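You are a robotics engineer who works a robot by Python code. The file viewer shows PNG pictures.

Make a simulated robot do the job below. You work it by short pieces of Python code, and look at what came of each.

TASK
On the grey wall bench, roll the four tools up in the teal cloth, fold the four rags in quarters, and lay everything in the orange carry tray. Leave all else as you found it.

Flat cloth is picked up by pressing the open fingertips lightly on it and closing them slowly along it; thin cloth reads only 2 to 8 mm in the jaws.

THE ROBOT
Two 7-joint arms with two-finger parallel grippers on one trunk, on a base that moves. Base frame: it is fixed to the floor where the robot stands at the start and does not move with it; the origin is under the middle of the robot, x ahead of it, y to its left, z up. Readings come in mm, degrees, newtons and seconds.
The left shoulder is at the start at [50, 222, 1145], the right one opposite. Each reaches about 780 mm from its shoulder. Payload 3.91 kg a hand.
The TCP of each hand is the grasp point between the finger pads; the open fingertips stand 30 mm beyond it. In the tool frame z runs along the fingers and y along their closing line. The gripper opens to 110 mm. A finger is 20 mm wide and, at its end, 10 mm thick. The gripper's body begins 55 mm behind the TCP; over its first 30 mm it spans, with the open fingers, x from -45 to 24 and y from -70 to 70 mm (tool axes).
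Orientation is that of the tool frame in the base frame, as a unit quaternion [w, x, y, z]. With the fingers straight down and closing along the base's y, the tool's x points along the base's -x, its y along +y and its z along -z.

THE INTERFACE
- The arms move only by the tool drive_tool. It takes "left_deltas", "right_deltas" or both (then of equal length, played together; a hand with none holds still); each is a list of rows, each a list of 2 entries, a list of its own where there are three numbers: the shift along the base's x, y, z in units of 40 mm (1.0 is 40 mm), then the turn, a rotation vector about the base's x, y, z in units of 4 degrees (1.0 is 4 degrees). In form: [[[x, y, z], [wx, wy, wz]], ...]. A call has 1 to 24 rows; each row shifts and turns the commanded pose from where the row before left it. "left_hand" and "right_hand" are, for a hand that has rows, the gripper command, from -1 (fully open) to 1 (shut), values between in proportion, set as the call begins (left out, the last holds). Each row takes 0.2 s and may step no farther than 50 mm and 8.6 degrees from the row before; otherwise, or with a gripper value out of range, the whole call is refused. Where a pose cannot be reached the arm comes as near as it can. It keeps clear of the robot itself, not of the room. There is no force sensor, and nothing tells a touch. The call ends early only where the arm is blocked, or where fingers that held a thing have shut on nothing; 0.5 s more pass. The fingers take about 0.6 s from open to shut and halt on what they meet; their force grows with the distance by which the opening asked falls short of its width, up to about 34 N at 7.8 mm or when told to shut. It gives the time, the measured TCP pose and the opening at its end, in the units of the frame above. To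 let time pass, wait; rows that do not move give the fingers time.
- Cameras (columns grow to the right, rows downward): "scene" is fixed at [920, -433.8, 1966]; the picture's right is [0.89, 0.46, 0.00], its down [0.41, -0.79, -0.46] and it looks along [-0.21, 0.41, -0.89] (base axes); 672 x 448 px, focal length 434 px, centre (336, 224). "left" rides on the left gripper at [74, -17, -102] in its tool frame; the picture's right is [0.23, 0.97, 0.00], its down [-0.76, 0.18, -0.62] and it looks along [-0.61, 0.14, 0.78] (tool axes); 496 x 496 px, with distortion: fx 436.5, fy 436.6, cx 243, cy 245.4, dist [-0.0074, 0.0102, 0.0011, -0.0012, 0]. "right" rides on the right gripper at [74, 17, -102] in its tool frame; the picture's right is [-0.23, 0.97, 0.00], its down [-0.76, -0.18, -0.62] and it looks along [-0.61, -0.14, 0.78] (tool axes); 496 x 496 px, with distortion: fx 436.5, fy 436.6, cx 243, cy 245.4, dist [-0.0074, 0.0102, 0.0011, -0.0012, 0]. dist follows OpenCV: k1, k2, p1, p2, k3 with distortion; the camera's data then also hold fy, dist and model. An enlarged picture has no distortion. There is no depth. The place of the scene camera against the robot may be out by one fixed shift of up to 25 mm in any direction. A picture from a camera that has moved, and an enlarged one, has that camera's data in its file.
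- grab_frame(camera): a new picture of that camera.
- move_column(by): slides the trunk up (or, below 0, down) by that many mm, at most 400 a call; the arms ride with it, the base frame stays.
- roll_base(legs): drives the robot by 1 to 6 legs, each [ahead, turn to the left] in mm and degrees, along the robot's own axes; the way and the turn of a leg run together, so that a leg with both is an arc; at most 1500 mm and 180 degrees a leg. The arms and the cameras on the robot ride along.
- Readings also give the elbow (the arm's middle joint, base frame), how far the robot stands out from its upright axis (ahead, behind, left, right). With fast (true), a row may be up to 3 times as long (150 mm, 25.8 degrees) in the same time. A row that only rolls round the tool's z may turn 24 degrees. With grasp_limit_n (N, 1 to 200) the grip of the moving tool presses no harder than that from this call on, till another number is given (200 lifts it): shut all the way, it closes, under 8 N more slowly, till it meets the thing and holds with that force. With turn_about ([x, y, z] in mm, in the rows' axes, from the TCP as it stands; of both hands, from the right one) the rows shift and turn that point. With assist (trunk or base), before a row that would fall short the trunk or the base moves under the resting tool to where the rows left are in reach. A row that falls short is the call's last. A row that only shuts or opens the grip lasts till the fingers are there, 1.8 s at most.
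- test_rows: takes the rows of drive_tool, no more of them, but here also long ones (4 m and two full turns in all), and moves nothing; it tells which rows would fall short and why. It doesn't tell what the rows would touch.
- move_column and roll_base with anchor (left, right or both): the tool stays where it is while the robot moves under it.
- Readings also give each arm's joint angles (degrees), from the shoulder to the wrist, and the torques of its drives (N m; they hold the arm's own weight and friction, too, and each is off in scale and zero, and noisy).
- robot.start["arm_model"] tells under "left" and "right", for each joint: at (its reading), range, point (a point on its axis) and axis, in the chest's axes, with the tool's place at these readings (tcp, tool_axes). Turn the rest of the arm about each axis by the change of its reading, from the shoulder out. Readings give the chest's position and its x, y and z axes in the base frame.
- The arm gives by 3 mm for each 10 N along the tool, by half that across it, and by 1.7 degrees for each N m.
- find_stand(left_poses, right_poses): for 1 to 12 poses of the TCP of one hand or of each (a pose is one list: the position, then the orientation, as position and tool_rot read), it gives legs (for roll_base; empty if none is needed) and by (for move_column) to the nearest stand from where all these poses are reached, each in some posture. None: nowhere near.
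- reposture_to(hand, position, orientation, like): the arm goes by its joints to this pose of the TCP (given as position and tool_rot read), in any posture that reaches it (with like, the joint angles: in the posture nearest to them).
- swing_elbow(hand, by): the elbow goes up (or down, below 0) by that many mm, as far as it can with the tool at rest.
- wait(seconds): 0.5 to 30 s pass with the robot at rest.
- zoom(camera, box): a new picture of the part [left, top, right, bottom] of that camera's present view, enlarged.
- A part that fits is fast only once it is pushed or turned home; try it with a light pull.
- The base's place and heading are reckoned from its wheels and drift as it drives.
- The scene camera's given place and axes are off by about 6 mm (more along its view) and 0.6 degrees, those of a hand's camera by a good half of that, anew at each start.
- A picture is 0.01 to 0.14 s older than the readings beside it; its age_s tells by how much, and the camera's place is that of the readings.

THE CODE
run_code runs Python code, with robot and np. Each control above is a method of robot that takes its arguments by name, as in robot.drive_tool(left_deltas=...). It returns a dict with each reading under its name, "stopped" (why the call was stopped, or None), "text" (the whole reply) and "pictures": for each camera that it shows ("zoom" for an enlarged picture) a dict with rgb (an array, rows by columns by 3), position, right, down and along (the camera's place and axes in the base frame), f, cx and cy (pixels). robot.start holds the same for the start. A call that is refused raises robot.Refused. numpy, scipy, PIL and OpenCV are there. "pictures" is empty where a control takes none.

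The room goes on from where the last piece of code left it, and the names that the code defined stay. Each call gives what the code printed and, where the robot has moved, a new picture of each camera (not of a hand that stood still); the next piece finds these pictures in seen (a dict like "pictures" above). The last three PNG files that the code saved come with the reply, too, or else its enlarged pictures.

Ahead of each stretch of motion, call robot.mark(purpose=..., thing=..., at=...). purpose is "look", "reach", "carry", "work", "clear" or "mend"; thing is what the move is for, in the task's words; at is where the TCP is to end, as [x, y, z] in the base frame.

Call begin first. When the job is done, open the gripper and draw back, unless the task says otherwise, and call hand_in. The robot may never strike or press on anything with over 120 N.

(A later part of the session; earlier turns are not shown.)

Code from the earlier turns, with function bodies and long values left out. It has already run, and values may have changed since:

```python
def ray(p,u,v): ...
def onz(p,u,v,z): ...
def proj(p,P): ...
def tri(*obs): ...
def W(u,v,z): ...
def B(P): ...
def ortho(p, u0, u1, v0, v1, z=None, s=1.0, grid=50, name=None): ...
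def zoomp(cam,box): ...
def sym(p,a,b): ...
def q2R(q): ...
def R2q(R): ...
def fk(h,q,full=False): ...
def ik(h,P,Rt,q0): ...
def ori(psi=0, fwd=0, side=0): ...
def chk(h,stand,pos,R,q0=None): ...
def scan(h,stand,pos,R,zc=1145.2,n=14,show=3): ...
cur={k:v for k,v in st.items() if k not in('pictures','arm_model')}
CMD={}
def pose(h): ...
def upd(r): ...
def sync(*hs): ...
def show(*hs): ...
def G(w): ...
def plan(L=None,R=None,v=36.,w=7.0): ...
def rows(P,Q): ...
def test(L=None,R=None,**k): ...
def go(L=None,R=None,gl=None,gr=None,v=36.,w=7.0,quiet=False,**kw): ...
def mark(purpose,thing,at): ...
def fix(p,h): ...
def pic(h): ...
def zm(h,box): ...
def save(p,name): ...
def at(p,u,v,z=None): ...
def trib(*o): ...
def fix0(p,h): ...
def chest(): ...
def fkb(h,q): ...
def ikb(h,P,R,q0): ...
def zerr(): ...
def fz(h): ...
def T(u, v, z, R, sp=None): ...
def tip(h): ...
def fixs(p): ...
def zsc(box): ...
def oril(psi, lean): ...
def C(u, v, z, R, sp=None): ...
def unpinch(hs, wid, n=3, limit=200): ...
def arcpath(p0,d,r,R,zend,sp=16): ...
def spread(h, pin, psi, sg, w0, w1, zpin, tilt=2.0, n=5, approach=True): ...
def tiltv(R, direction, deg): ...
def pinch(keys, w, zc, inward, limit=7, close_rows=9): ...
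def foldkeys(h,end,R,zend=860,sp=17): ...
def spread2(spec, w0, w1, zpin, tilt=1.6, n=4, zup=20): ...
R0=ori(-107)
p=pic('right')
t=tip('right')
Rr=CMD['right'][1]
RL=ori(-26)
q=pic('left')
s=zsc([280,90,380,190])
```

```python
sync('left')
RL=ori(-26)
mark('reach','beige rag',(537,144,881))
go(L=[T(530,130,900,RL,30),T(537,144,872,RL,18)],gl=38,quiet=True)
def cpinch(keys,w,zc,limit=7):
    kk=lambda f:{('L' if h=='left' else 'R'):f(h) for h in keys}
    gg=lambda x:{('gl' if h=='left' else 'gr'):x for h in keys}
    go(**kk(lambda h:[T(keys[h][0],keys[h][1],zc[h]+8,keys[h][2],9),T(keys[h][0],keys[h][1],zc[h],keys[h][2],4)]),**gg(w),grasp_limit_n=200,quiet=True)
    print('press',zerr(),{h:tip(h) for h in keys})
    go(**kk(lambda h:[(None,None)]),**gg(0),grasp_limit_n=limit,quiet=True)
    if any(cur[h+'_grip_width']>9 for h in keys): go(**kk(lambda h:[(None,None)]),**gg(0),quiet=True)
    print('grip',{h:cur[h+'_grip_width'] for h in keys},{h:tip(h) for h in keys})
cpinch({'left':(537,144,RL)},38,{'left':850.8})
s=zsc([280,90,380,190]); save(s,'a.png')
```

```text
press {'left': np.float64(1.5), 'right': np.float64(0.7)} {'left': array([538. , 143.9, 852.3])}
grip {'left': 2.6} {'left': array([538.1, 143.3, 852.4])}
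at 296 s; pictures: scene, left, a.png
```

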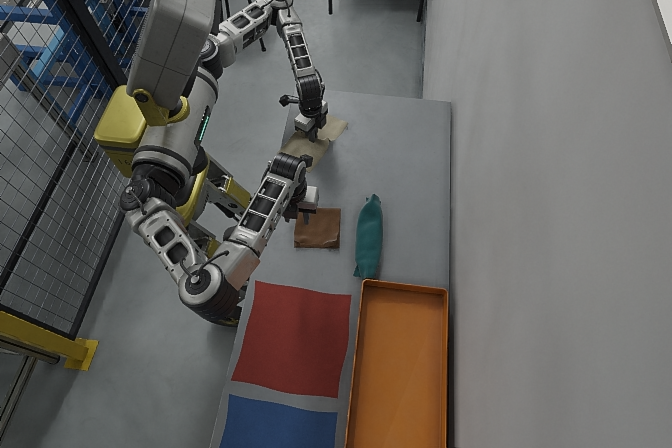

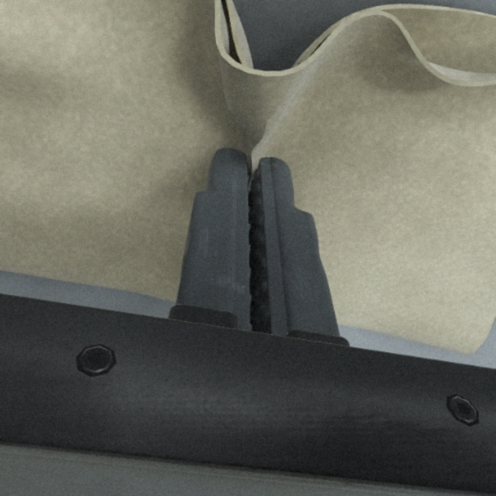

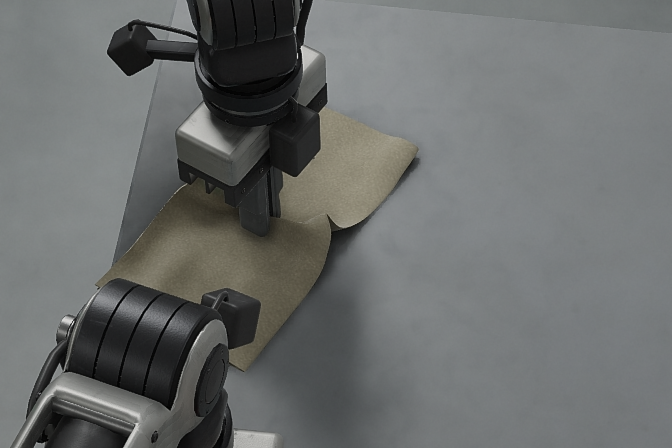

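```python
mark('work','beige rag',(560,165,1015))
go(L=[T(538,144,880,RL,10),T(548,155,940,ori(-18),18),T(560,165,988,ori(0),18)],R=[T(560,-250,1000,ori(-90)),T(560,-310,1000,ori(-90)),T(560,-380,1000,ori(-90))],gl=0,grasp_limit_n=14)
s=zsc([270,70,380,180]); save(s,'a.png')
```

```text
left uvz [ 560.3  165.1 1018.5] cmd-err [0.3 0.1 0.5] ang 0.5 grip 2.9 q [104, 66, -92, 124, 101, -95, 59] el [ 396.  402. 1175.]
right uvz [ 560.1 -380.6 1030.8] cmd-err [ 0.1 -0.6  0.8] ang 0.7 grip 37.4 q [111, 72, -98, 121, -78, 97, -41] el [ 357. -584. 1179.]
t 298.5 robot [207.9 -79.4] -0.3 chest z 1142.9 stopped None
at 299 s; pictures: scene, right, left, a.png
```

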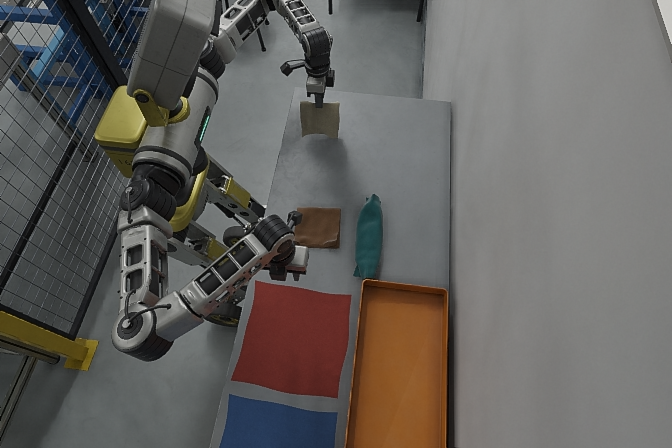

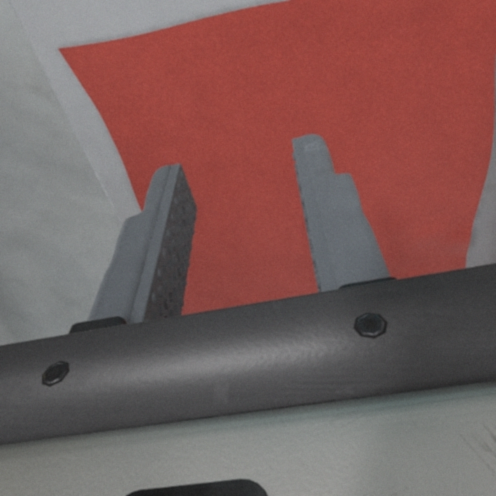

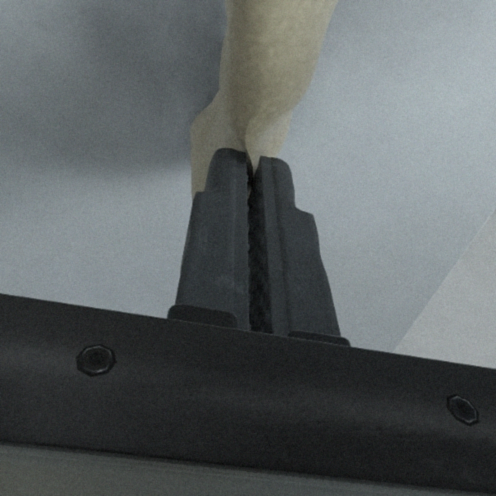

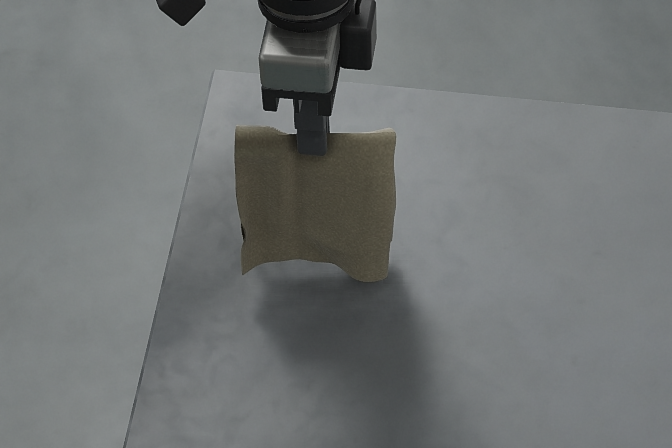

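```python
z=zm('left',[140,0,380,240]); save(z,'a.png')
s=zsc([295,95,350,150]); save(s,'b.png')
```

```text
at 300 s; pictures: a.png, b.png
```

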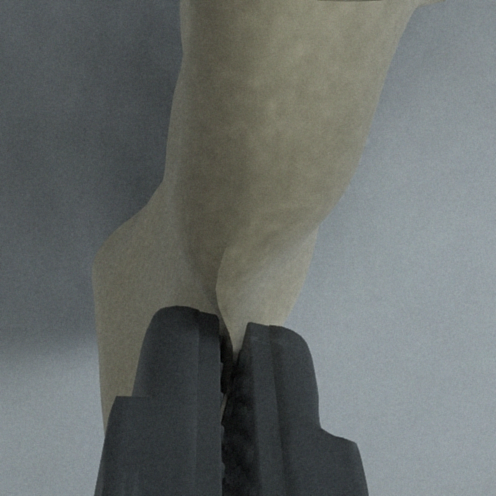

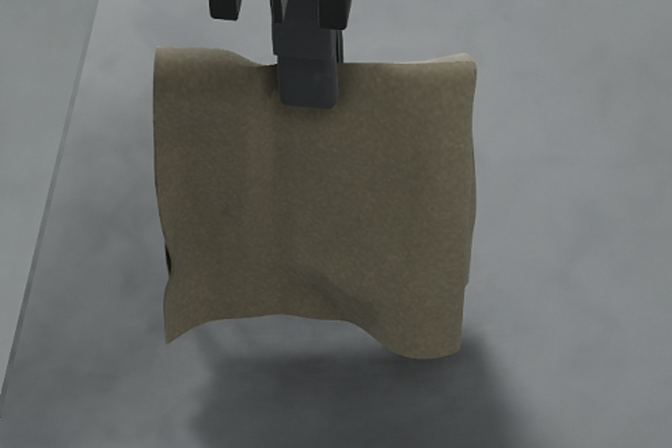

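```python
mark('work','beige rag',(560,-17,889))
S=lambda a:ori(0,0,a)
ks=[T(560,160,964,S(8),12),T(560,120,952,S(16),14),T(560,85,932,S(24),16),T(560,52,905,S(31),16),T(560,24,879,S(35),14),T(560,0,862,S(35),10)]
r=test(L=ks)
if 'every row' in r['text']:
    go(L=ks,gl=0,grasp_limit_n=14)
    s=zsc([280,110,380,210]); save(s,'a.png')
```

```text
17 rows: every row is in reach
left uvz [560.7 -17.3 886.5] cmd-err [ 0.7 -0.1 -0.1] ang 0.5 grip 2.9 q [95, 4, -114, 98, 93, -101, 94] el [ 557.  139. 1159.]
t 303.7 robot [207.9 -79.4] -0.3 chest z 1142.9 stopped None
at 304 s; pictures: scene, left, a.png
```

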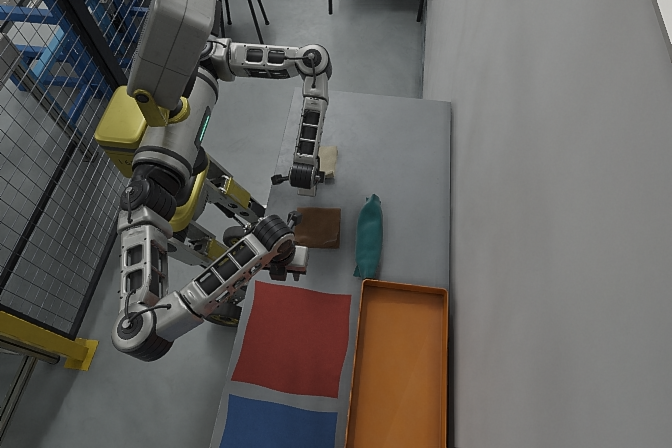

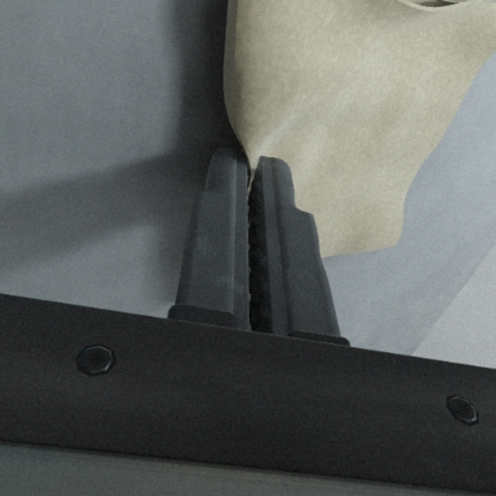

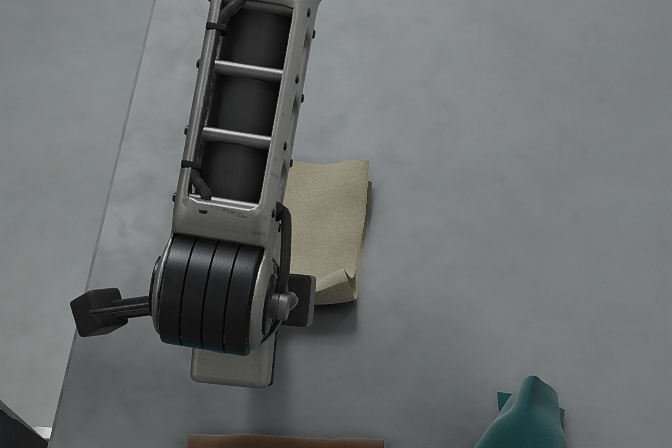

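```python
mark('clear','beige rag',(560,-40,975))
go(L=[T(560,-7,872,S(35),4)],gl=34,grasp_limit_n=200,quiet=True)
go(L=[T(560,-32,895,S(33),14),T(560,-40,945,S(12),24)],gl=38)
s=zsc([280,110,380,210]); save(s,'a.png'); ortho(s,440,680,-80,180,z=854,s=2.5,name='b.png')
q=pic('left'); ortho(q,440,680,-80,180,z=854,s=2.5,name='c.png')
```

```text
left uvz [561.1 -46.8 974.9] cmd-err [ 1.1 -0.6  0.6] ang 0.3 grip 37.9 q [104, 16, -101, 108, 101, -91, 90] el [ 544.  198. 1211.]
t 306.6 robot [207.9 -79.4] -0.3 chest z 1143.6 stopped None
at 307 s; pictures: scene, left, a.png, b.png, c.png
```

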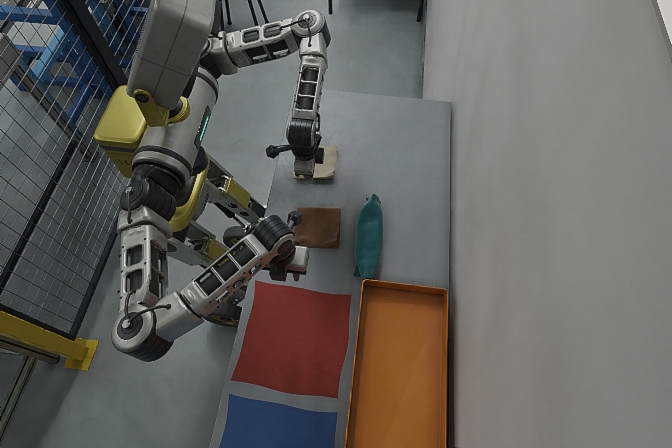

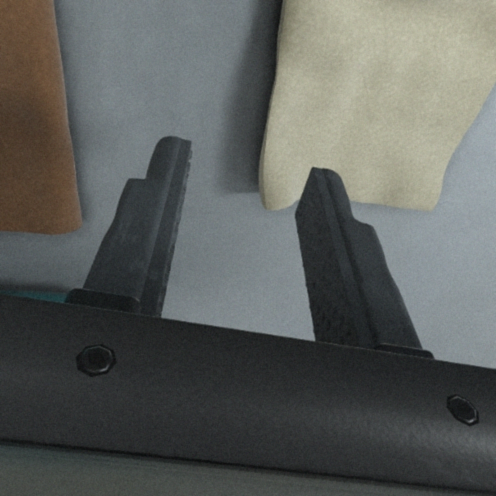

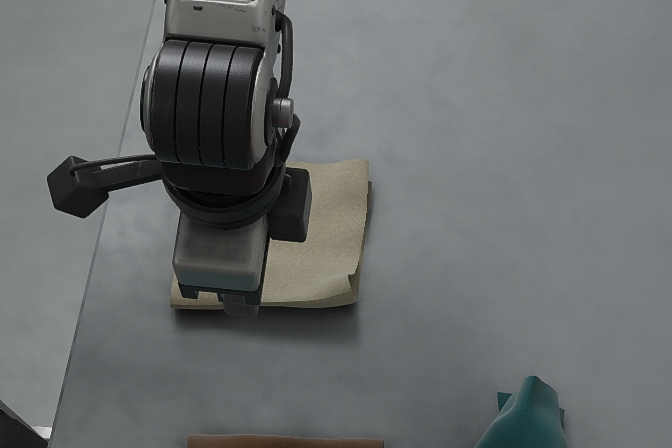

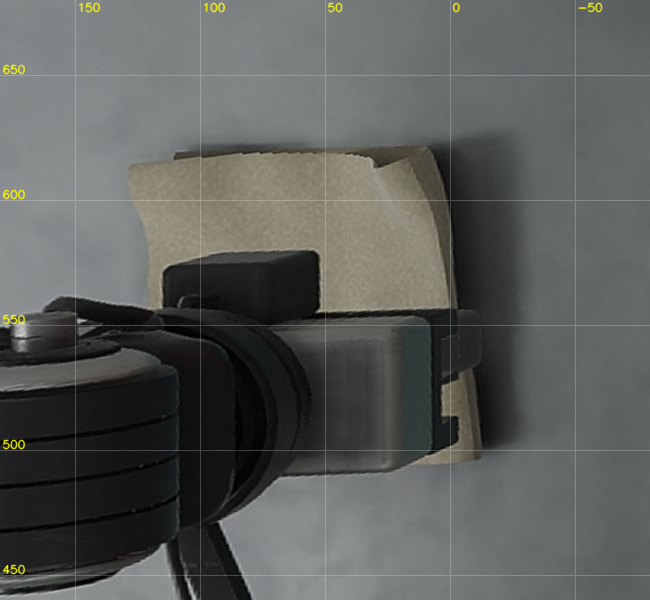

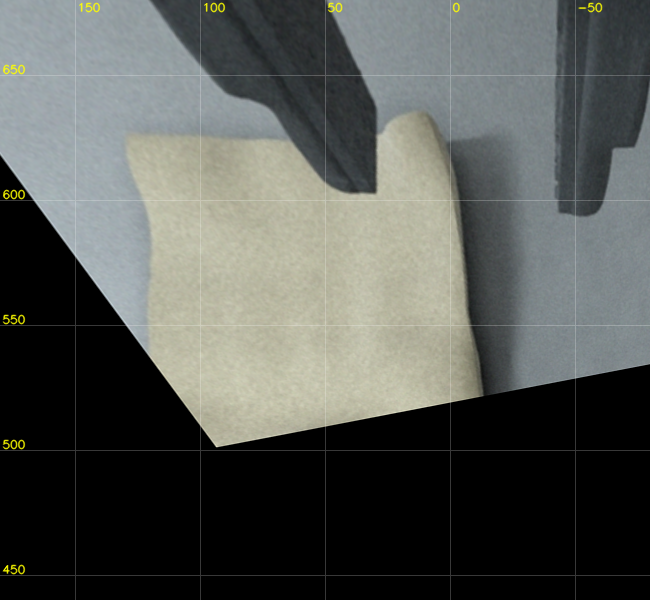

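```python
sync()
s=fixs(robot.grab_frame(camera='scene')['pictures']['scene'])
ortho(s,400,1000,-950,-250,z=852,s=1.3,name='a.png')
R9=ori(-90)
kl=[T(575,-20,975,ori(-35,0,5)),T(583,10,1000,R9)];kr=[T(570,-300,1000,R9),T(583,-190,1000,R9)]
test(L=kl,R=kr)
print(cur['text'])
```

```text
13 rows: every row is in reach
time: 306.6
left_position: [543.3, 147.9, 974.9]
left_tool_rot: [-0.016, -0.172, 0.98, 0.101]
left_grip_width: 37.9
left_joint angles: [104.2, 15.6, -101.0, 108.1, 100.8, -91.0, 90.5]
left_joint torques: [9.98, 1.0, 4.28, -1.44, 0.01, -0.24, -0.11]
left_elbow: [443.0, 372.0, 1211.0]
right_position: [656.5, -165.9, 1030.5]
right_tool_rot: [-0.001, 0.576, 0.818, 0.004]
right_grip_width: 37.4
right_joint angles: [110.9, 72.3, -97.6, 121.3, -78.1, 96.8, -40.8]
right_joint torques: [9.97, -2.39, 4.18, -0.45, -0.04, -0.02, 0.06]
right_elbow: [535.0, -426.0, 1180.0]
left joints allow a turn about the tool's z of: [260.0, -120.0]
trunk travel left (down, up): [-385.0, 97.0]
robot x, y, heading: [222.5, -3.5, 19.7]
stands out: [410.0, 290.0, 340.0, 560.0]
chest position: [223.3, -6.8, 1143.6]
chest axes: [[0.9422, 0.3351, 0.0], [-0.3351, 0.9422, 0.0], [0.0, 0.0, 1.0]]
at 307 s; pictures: scene, a.png
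```

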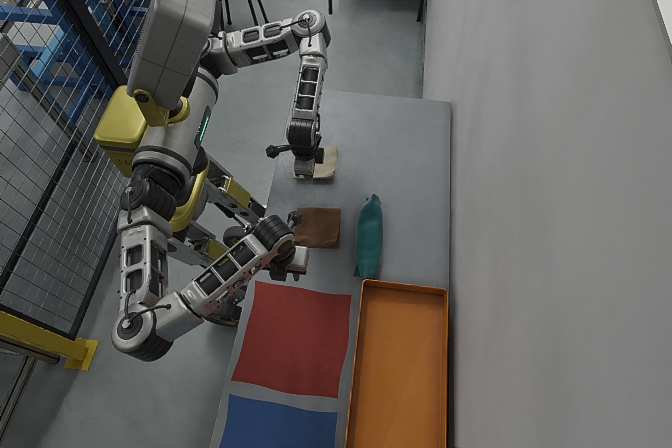

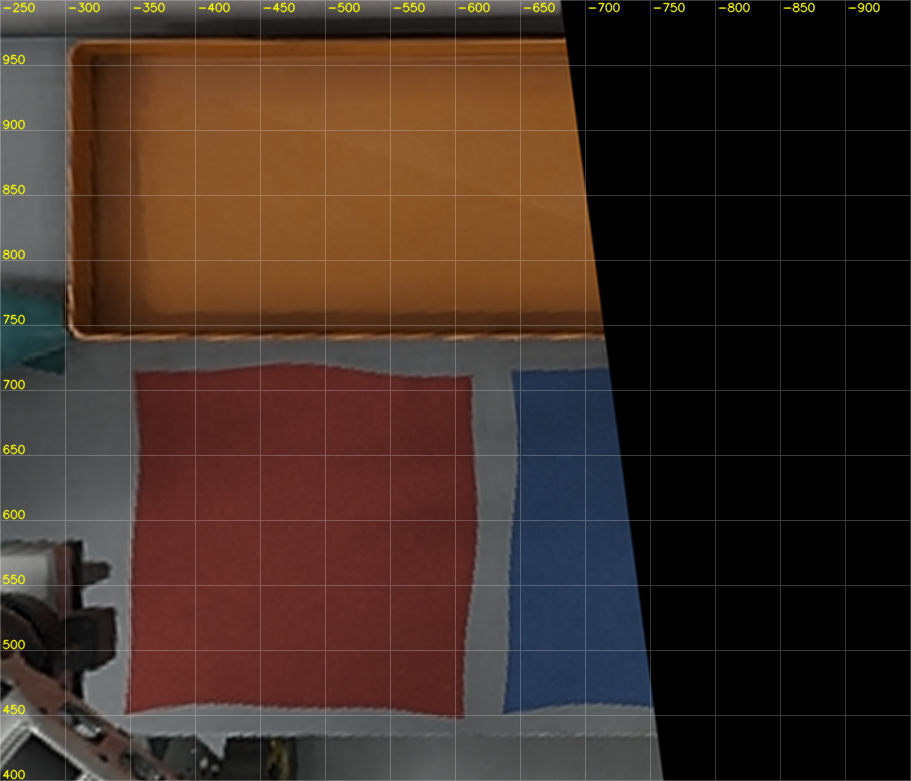

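```python
mark('reach','red rag',(583,-380,1030))
go(L=kl,R=kr,gl=38,gr=38)
print(cur['stands out'])
r=upd(robot.roll_base(legs=[[0,-89.7],[390,0],[0,90]]));sync();print(r['stopped']);show()
```

```text
left uvz [ 582.2   10.4 1029.3] cmd-err [-0.8  0.4 -0.7] ang 0.2 grip 37.9 q [102, 34, -89, 113, 103, -94, -11] el [ 512.  288. 1198.]
right uvz [ 583.1 -190.6 1030.5] cmd-err [ 0.1 -0.6  0.5] ang 0.2 grip 37.4 q [108, 36, -95, 113, -74, 89, -14] el [ 496. -466. 1220.]
t 309.8 robot [207.9 -79.4] -0.3 chest z 1143.3 stopped None
[430.0, 290.0, 430.0, 440.0]
None
left uvz [ 581.5 -388.6 1030. ] cmd-err [0. 0. 0.] ang 0.0 grip 37.9 q [102, 34, -89, 113, 103, -94, -11] el [ 515. -109. 1198.]
right uvz [ 579.1 -589.2 1029.9] cmd-err [0. 0. 0.] ang 0.0 grip 37.4 q [108, 36, -95, 113, -75, 89, -14] el [ 487. -863. 1219.]
t 319.9 robot [ 203.3 -479. ] -1.4 chest z 1143.3 stopped None
at 320 s; pictures: scene, right, left
```

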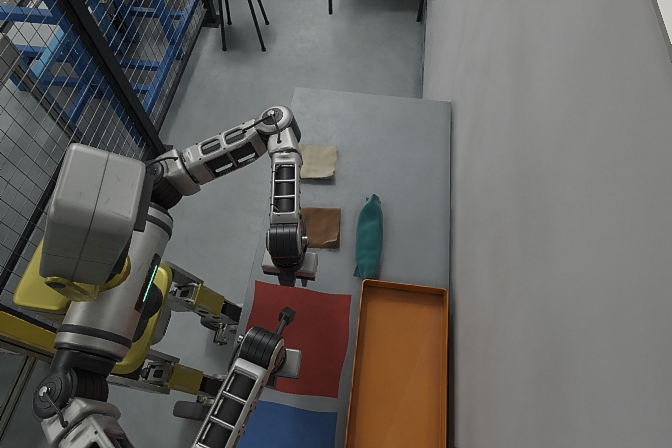

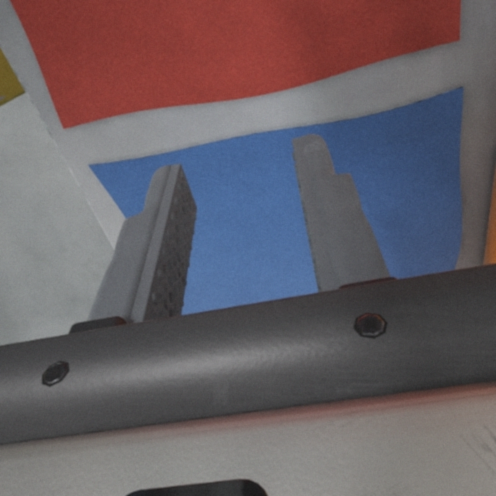

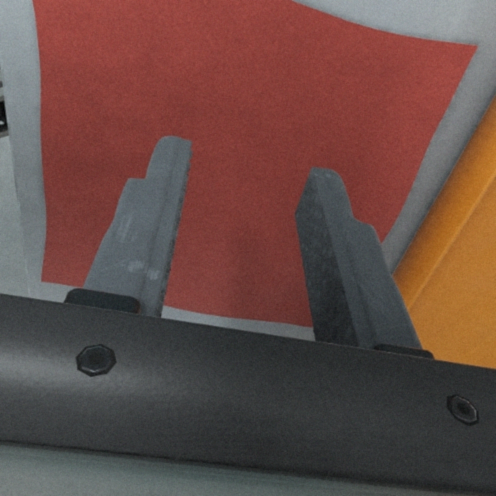

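```python
q=pic('left');p=pic('right')
ortho(q,400,800,-700,-280,z=851,s=2,name='a.png');ortho(p,400,800,-950,-500,z=851,s=2,name='b.png')
print('L far-left',at(q,478,45,851),'near-right',at(q,42,282,851))
print('R near-right',at(p,63,128,851),'far-right',at(p,460,40,851),'blue NL',at(p,89,165,851),'blue FL',at(p,463,87,851))
s=zsc([220,255,390,420]);ortho(s,400,800,-700,-280,z=851,s=2,name='c.png')
```

```text
L far-left [ 712.74823783 -354.54461494  851.        ] near-right [ 447.96625645 -606.65924794  851.        ]
R near-right [ 448.74490576 -606.32051736  851.        ] far-right [ 709.64015955 -612.64451985  851.        ] blue NL [ 453.19454754 -636.61108395  851.        ] blue FL [ 713.19705801 -642.56668293  851.        ]
at 320 s; pictures: a.png, b.png, c.png
```

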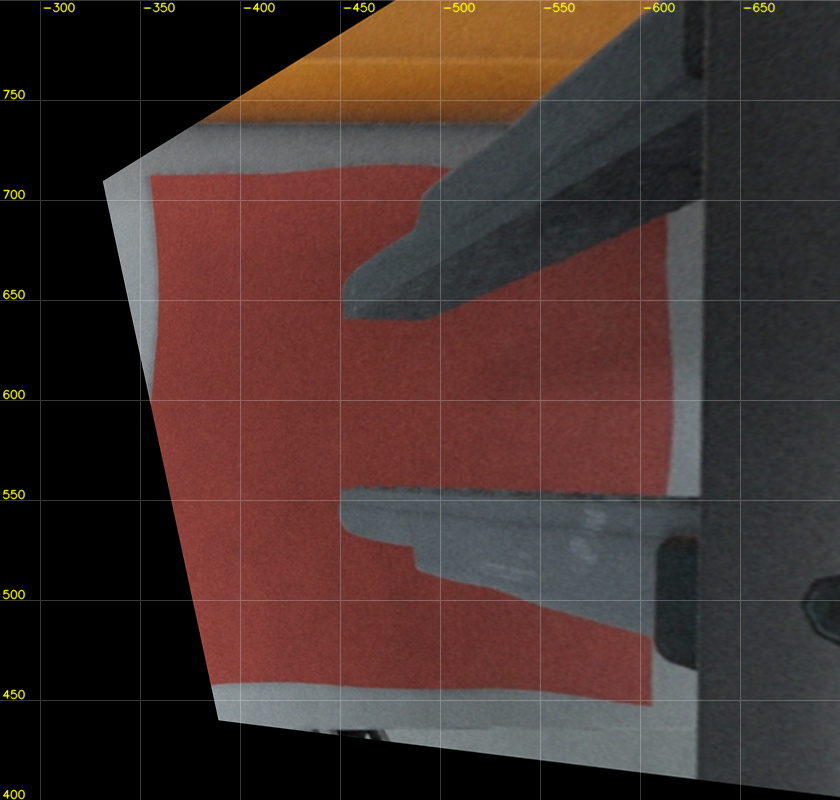

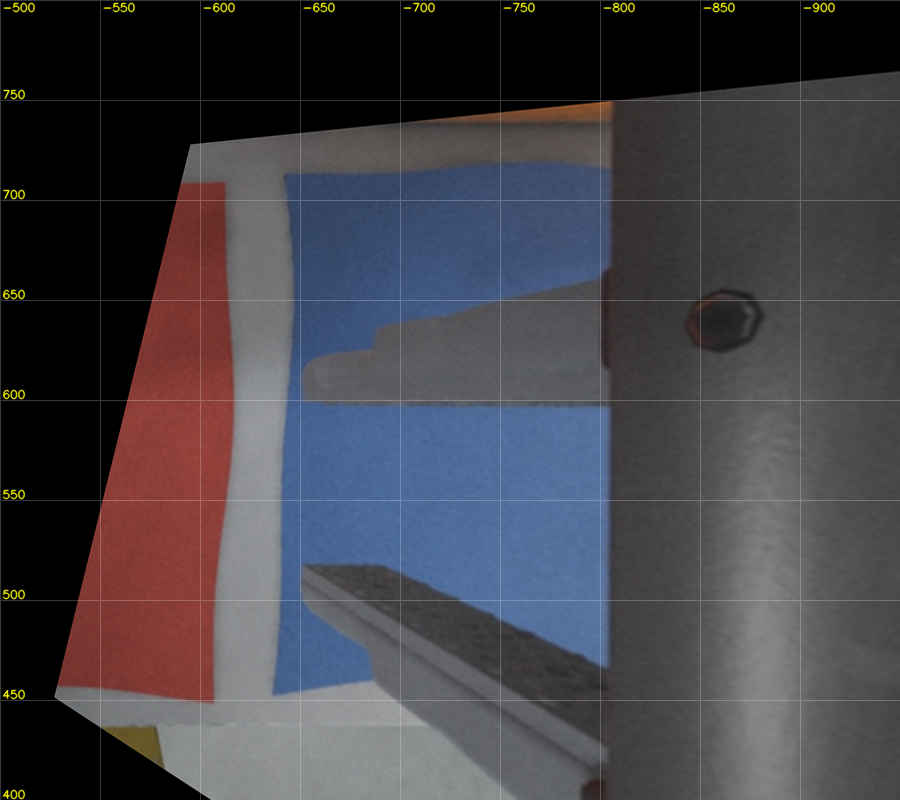

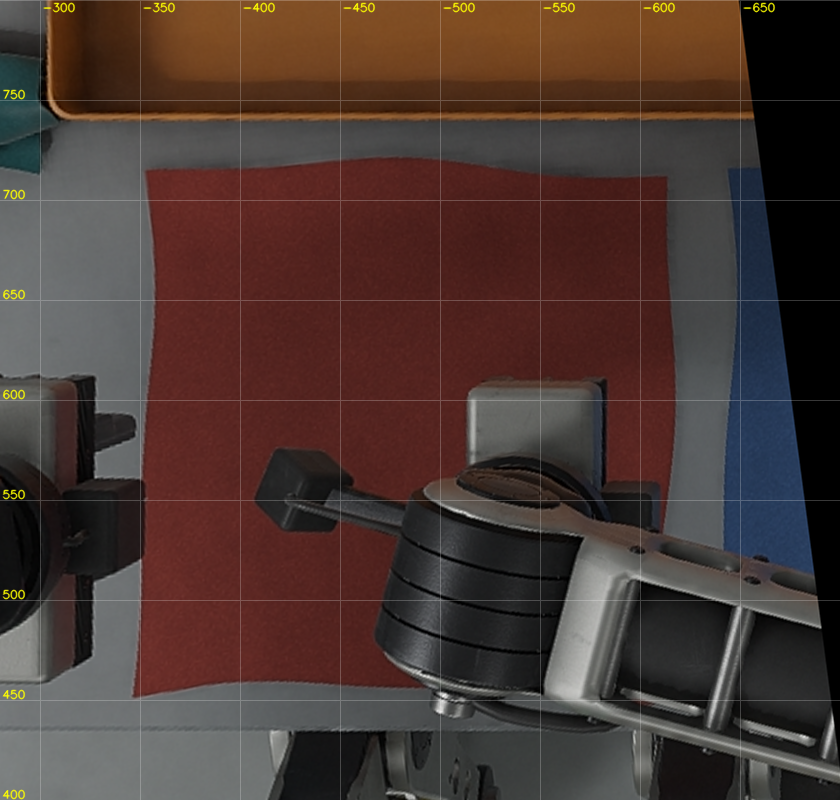

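```python
Rr=ori(-91)
F=lambda a:ori(-91,a)
def laykeys(u0,u1,v,Ff,top=968):
    L=u0-u1
    return [T(u0-5,v,top,Ff(8),12),T(u0-0.27*L,v,top-12,Ff(16),14),T(u0-0.48*L,v,top-33,Ff(24),16),T(u0-0.68*L,v,top-61,Ff(31),16),T(u0-0.85*L,v,879,Ff(35),14),T(u1,v,861,Ff(35),10)]
dl=[T(584,-389,872,Rr,26)];dr=[T(580.5,-577,872,Rr,26)]
r=test(L=dl+[T(715,-389,990,F(5))]+laykeys(718,550,-389,F),R=dr+[T(712,-577,990,F(5))]+laykeys(715,547,-577,F))
if 'every row' in r['text']:
    mark('reach','red rag',(584,-389,881))
    go(L=dl,R=dr,gl=38,gr=38,quiet=True)
    cpinch({'left':(584,-389,Rr),'right':(580.5,-577,Rr)},38,{'left':850.2,'right':849.6})
    s=zsc([220,255,390,420]);save(s,'a.png')
```

```text
27 rows: every row is in reach
press {'left': np.float64(1.4), 'right': np.float64(1.3)} {'left': array([ 583.5, -388.7,  851.6]), 'right': array([ 580.4, -576.5,  850.9])}
grip {'left': 2.4, 'right': 2.4} {'left': array([ 583.9, -389.3,  851.6]), 'right': array([ 580.3, -576.3,  850.9])}
at 325 s; pictures: scene, right, left, a.png
```

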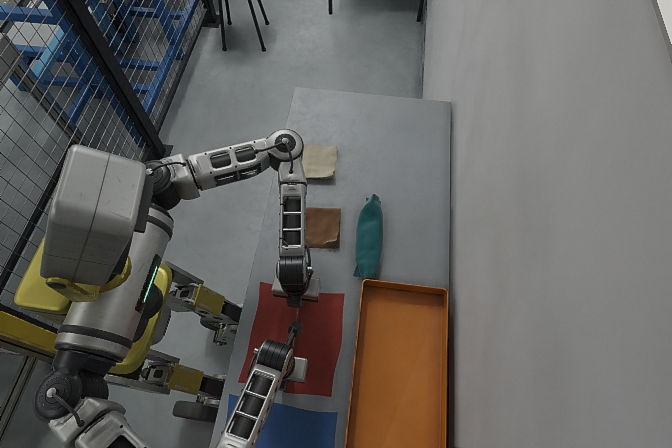

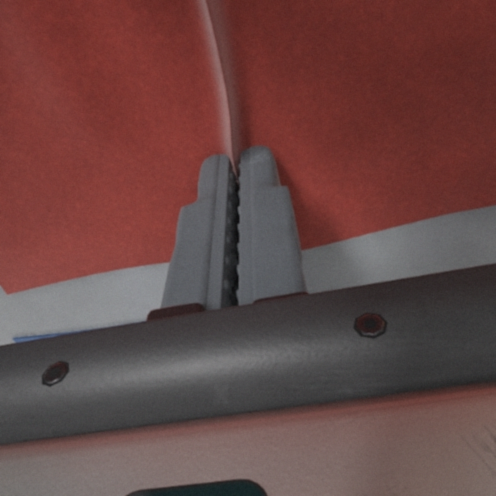

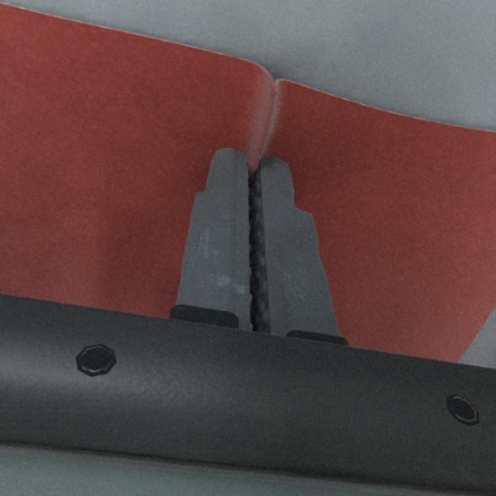

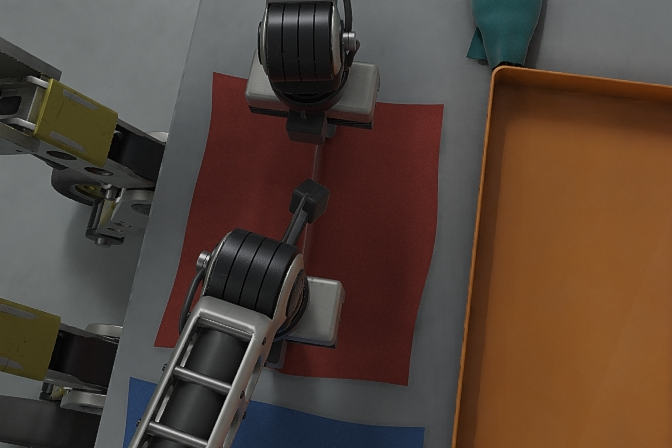

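```python
mark('work','red rag',(712,-389,1015))
go(L=[T(590,-389,878,Rr,10),T(635,-389,950,F(2),20),T(680,-389,982,F(4),20),T(715,-389,985,F(5),14)],R=[T(586.5,-577,878,Rr,10),T(631.5,-577,950,F(2),20),T(676.5,-577,982,F(4),20),T(711.5,-577,985,F(5),14)],gl=0,gr=0,grasp_limit_n=14)
s=zsc([270,240,440,420]);save(s,'a.png')
```

```text
left uvz [ 712.6 -388.8 1014.5] cmd-err [ 0.2  0.2 -0.4] ang 0.3 grip 2.4 q [99, 26, -92, 84, 94, -91, -31] el [ 537. -151. 1186.]
right uvz [ 709.  -576.6 1014.6] cmd-err [ 0.1  0.4 -0.3] ang 0.3 grip 2.2 q [103, 24, -97, 84, -82, 87, -32] el [ 521. -809. 1203.]
t 328.1 robot [ 203.4 -478.9] -1.4 chest z 1143.8 stopped None
at 329 s; pictures: scene, right, left, a.png
```

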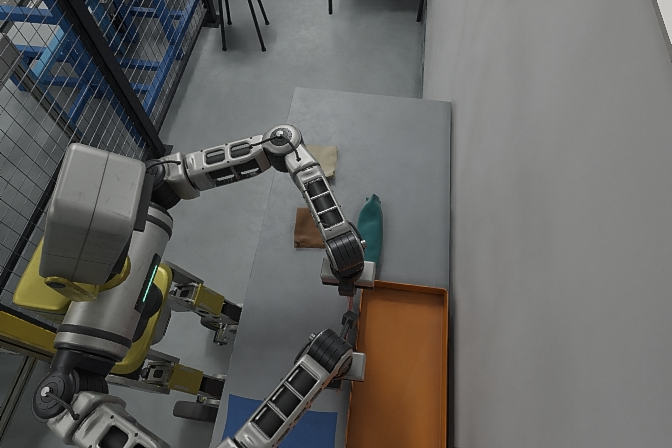

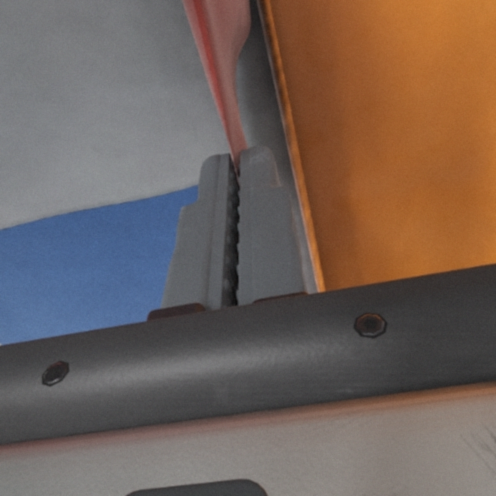

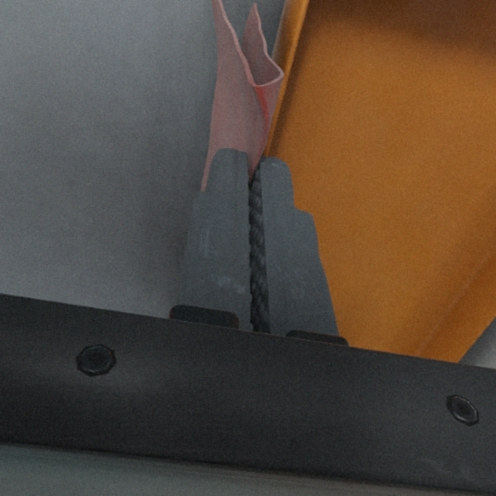

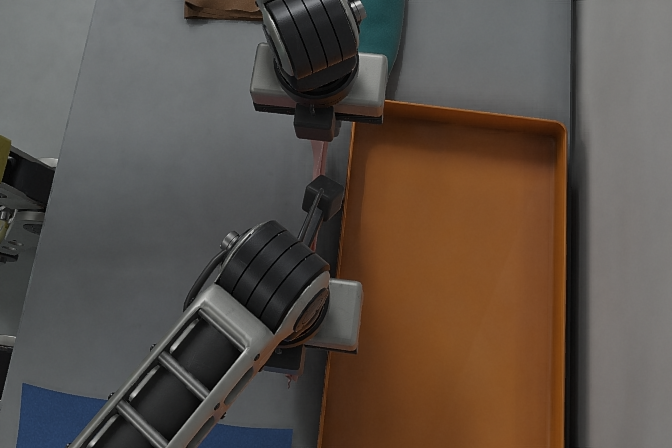

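```python
mark('work','red rag',(533,-389,886))
go(L=laykeys(715,550,-389,F),R=laykeys(711.5,546.5,-577,F),gl=0,gr=0,grasp_limit_n=14)
s=zsc([220,255,390,420]);save(s,'a.png')
```

```text
left uvz [ 532.6 -388.8  885.8] cmd-err [-0.2  0.2  0.2] ang 0.3 grip 2.4 q [85, 30, -114, 141, 36, -94, 28] el [ 530. -130. 1113.]
right uvz [ 529.1 -576.5  885.5] cmd-err [-0.2  0.5 -0.1] ang 0.4 grip 2.2 q [90, 29, -118, 141, -144, 88, 31] el [ 516. -833. 1137.]
t 333.1 robot [ 203.3 -479. ] -1.4 chest z 1143.6 stopped None
at 333 s; pictures: scene, right, left, a.png
```

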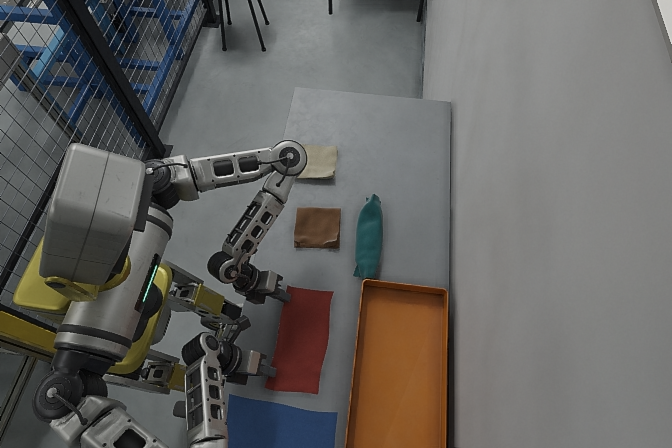

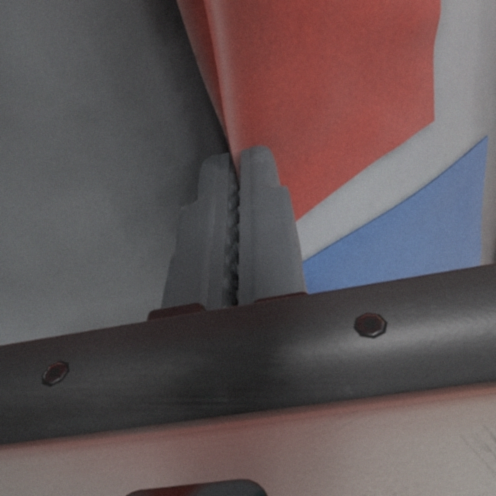

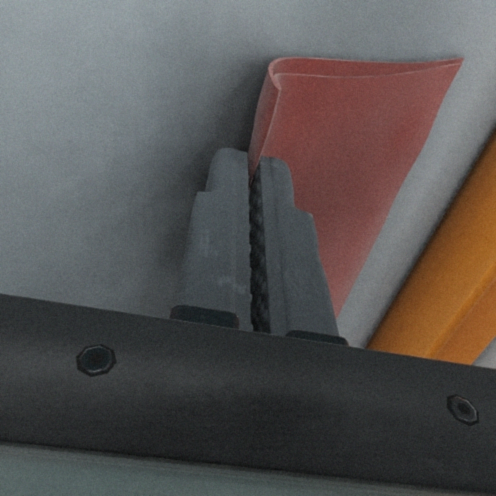

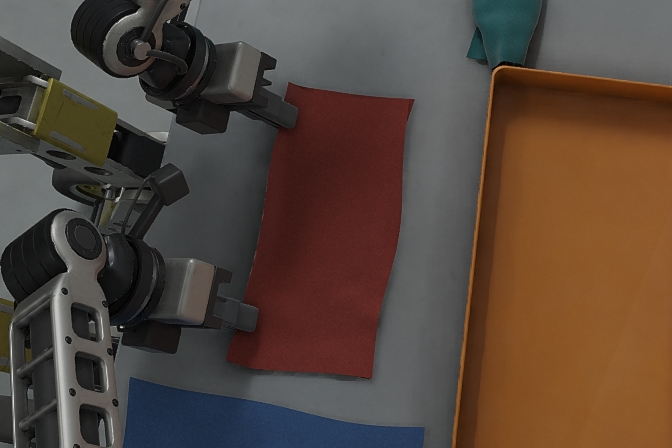

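```python
mark('clear','red rag',(520,-389,920))
k1=dict(L=[T(543,-389,871,F(33),4)],R=[T(539.5,-577,871,F(33),4)])
go(**k1,gl=34,gr=34,grasp_limit_n=200,quiet=True)
kl=[T(522,-389,893,F(24),14),T(545,-410,935,ori(-60,8),26),T(598,-478,935,ori(-1))]
kr=[T(518.5,-577,893,F(24),14),T(545,-660,960,ori(-91,8),30),T(583,-850,1000,ori(-91))]
r=test(L=kl,R=kr)
if 'every row' in r['text']:
    mark('reach','red rag',(598,-478,965))
    go(L=kl,R=kr,gl=38,gr=38)
    q=pic('left');p=pic('right')
    ortho(q,480,740,-650,-310,z=852,s=2.5,name='a.png');ortho(p,400,1000,-1200,-700,z=851,s=1.5,name='b.png')
    s=zsc([220,255,390,420]);ortho(s,480,740,-650,-310,z=852,s=2.5,name='c.png')
```

```text
16 rows: every row is in reach
left uvz [ 597.2 -477.9  964.8] cmd-err [-0.8  0.1 -0.2] ang 0.3 grip 38.4 q [89, 17, -87, 101, 90, -93, 84] el [ 552. -194. 1139.]
right uvz [ 582.9 -849.7 1029.8] cmd-err [-0.1  0.3 -0.2] ang 0.5 grip 38.2 q [112, 75, -101, 108, -81, 98, -57] el [ 332. -984. 1175.]
t 338.1 robot [ 203.3 -479. ] -1.4 chest z 1142.8 stopped None
at 338 s; pictures: scene, right, left, a.png, b.png, c.png
```

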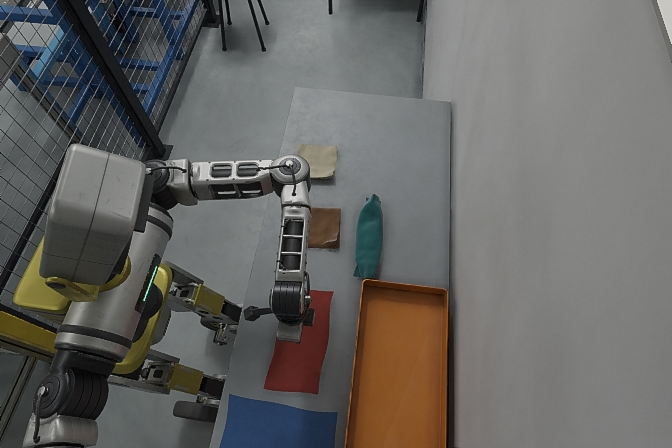

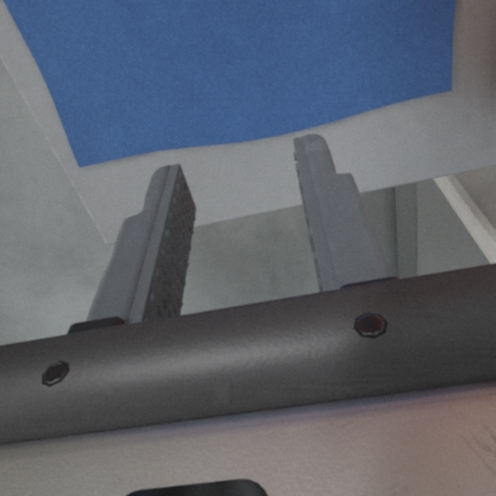

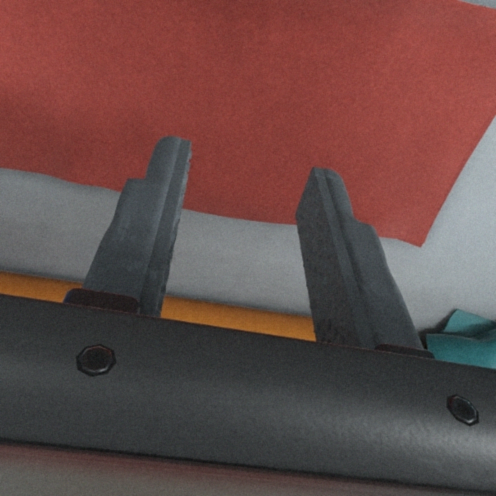

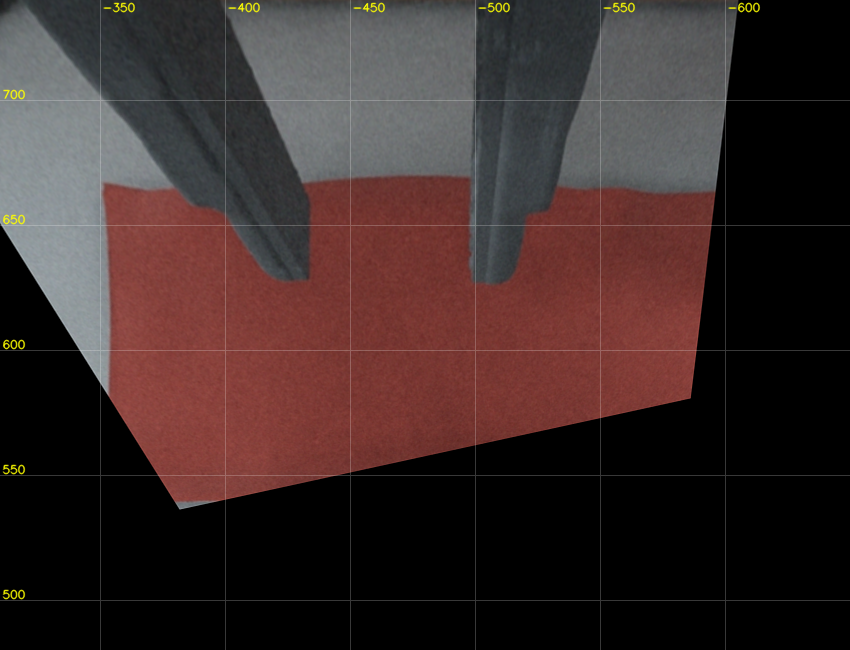

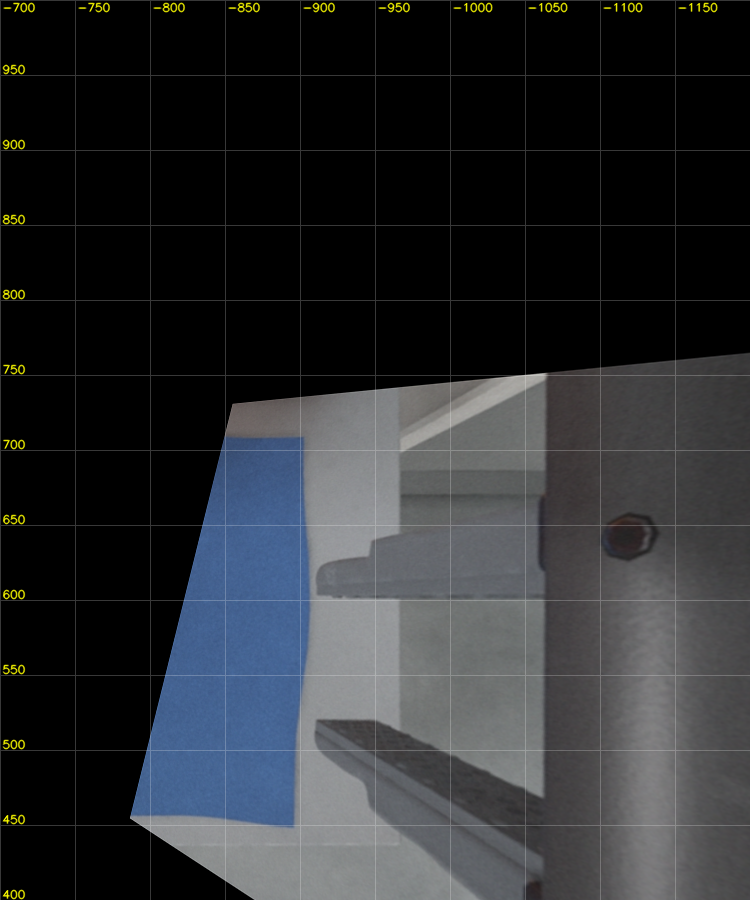

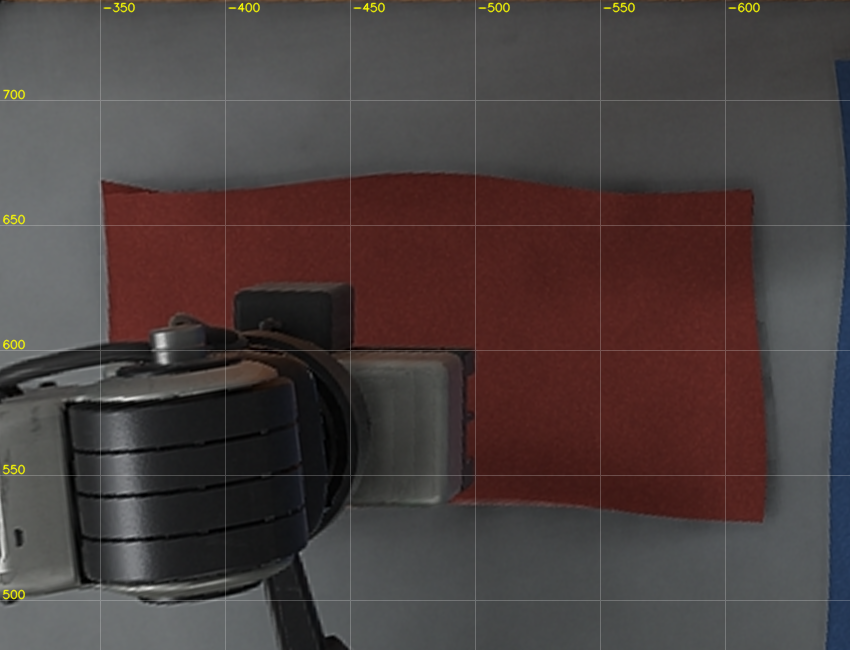

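```python
RL=ori(0)
mark('reach','red rag',(602,-482.5,881))
go(L=[T(602,-482.5,872,RL,22)],gl=38,quiet=True)
cpinch({'left':(602,-482.5,RL)},38,{'left':850.9})
if cur['left_grip_width']>2.0:
    mark('work','red rag',(602,-478,1015))
    go(L=[T(602,-482.5,880,RL,10),T(602,-482,985,RL,18)],gl=0,grasp_limit_n=14)
s=zsc([220,255,390,420]);save(s,'a.png')
```

```text
press {'left': np.float64(1.4), 'right': np.float64(-0.2)} {'left': array([ 601.9, -483.1,  852.3])}
grip {'left': 2.2} {'left': array([ 602. , -483.2,  852.2])}
left uvz [ 601.7 -481.8 1014.4] cmd-err [-0.3  0.2 -0.6] ang 0.2 grip 2.4 q [93, 16, -82, 98, 94, -98, 84] el [ 554. -201. 1161.]
t 345.4 robot [ 203.3 -479. ] -1.4 chest z 1144.2 stopped None
at 346 s; pictures: scene, left, a.png
```

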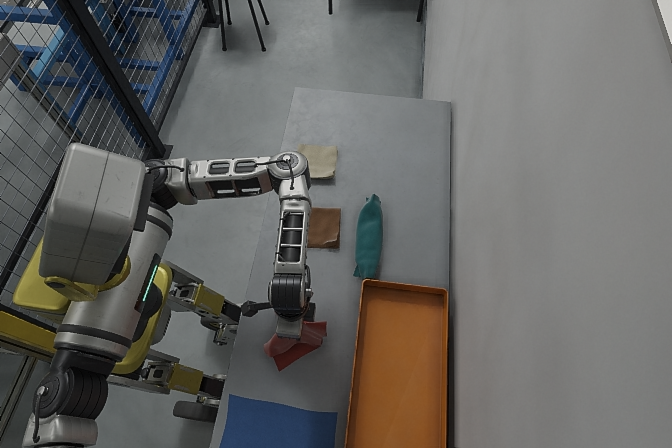

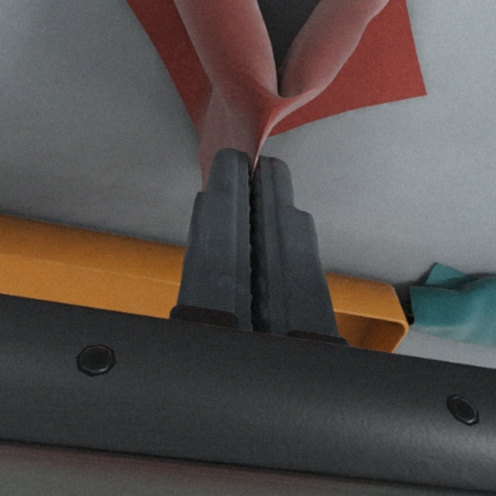

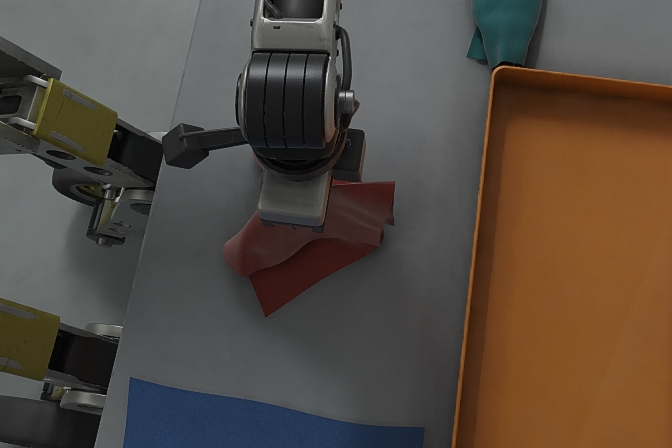

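```python
s=zsc([250,295,345,385]);save(s,'a.png')
ortho(s,460,740,-640,-360,z=852,s=3,name='b.png')
q=pic('left');ortho(q,460,740,-640,-360,z=851,s=3,name='c.png')
```

```text
at 346 s; pictures: a.png, b.png, c.png
```

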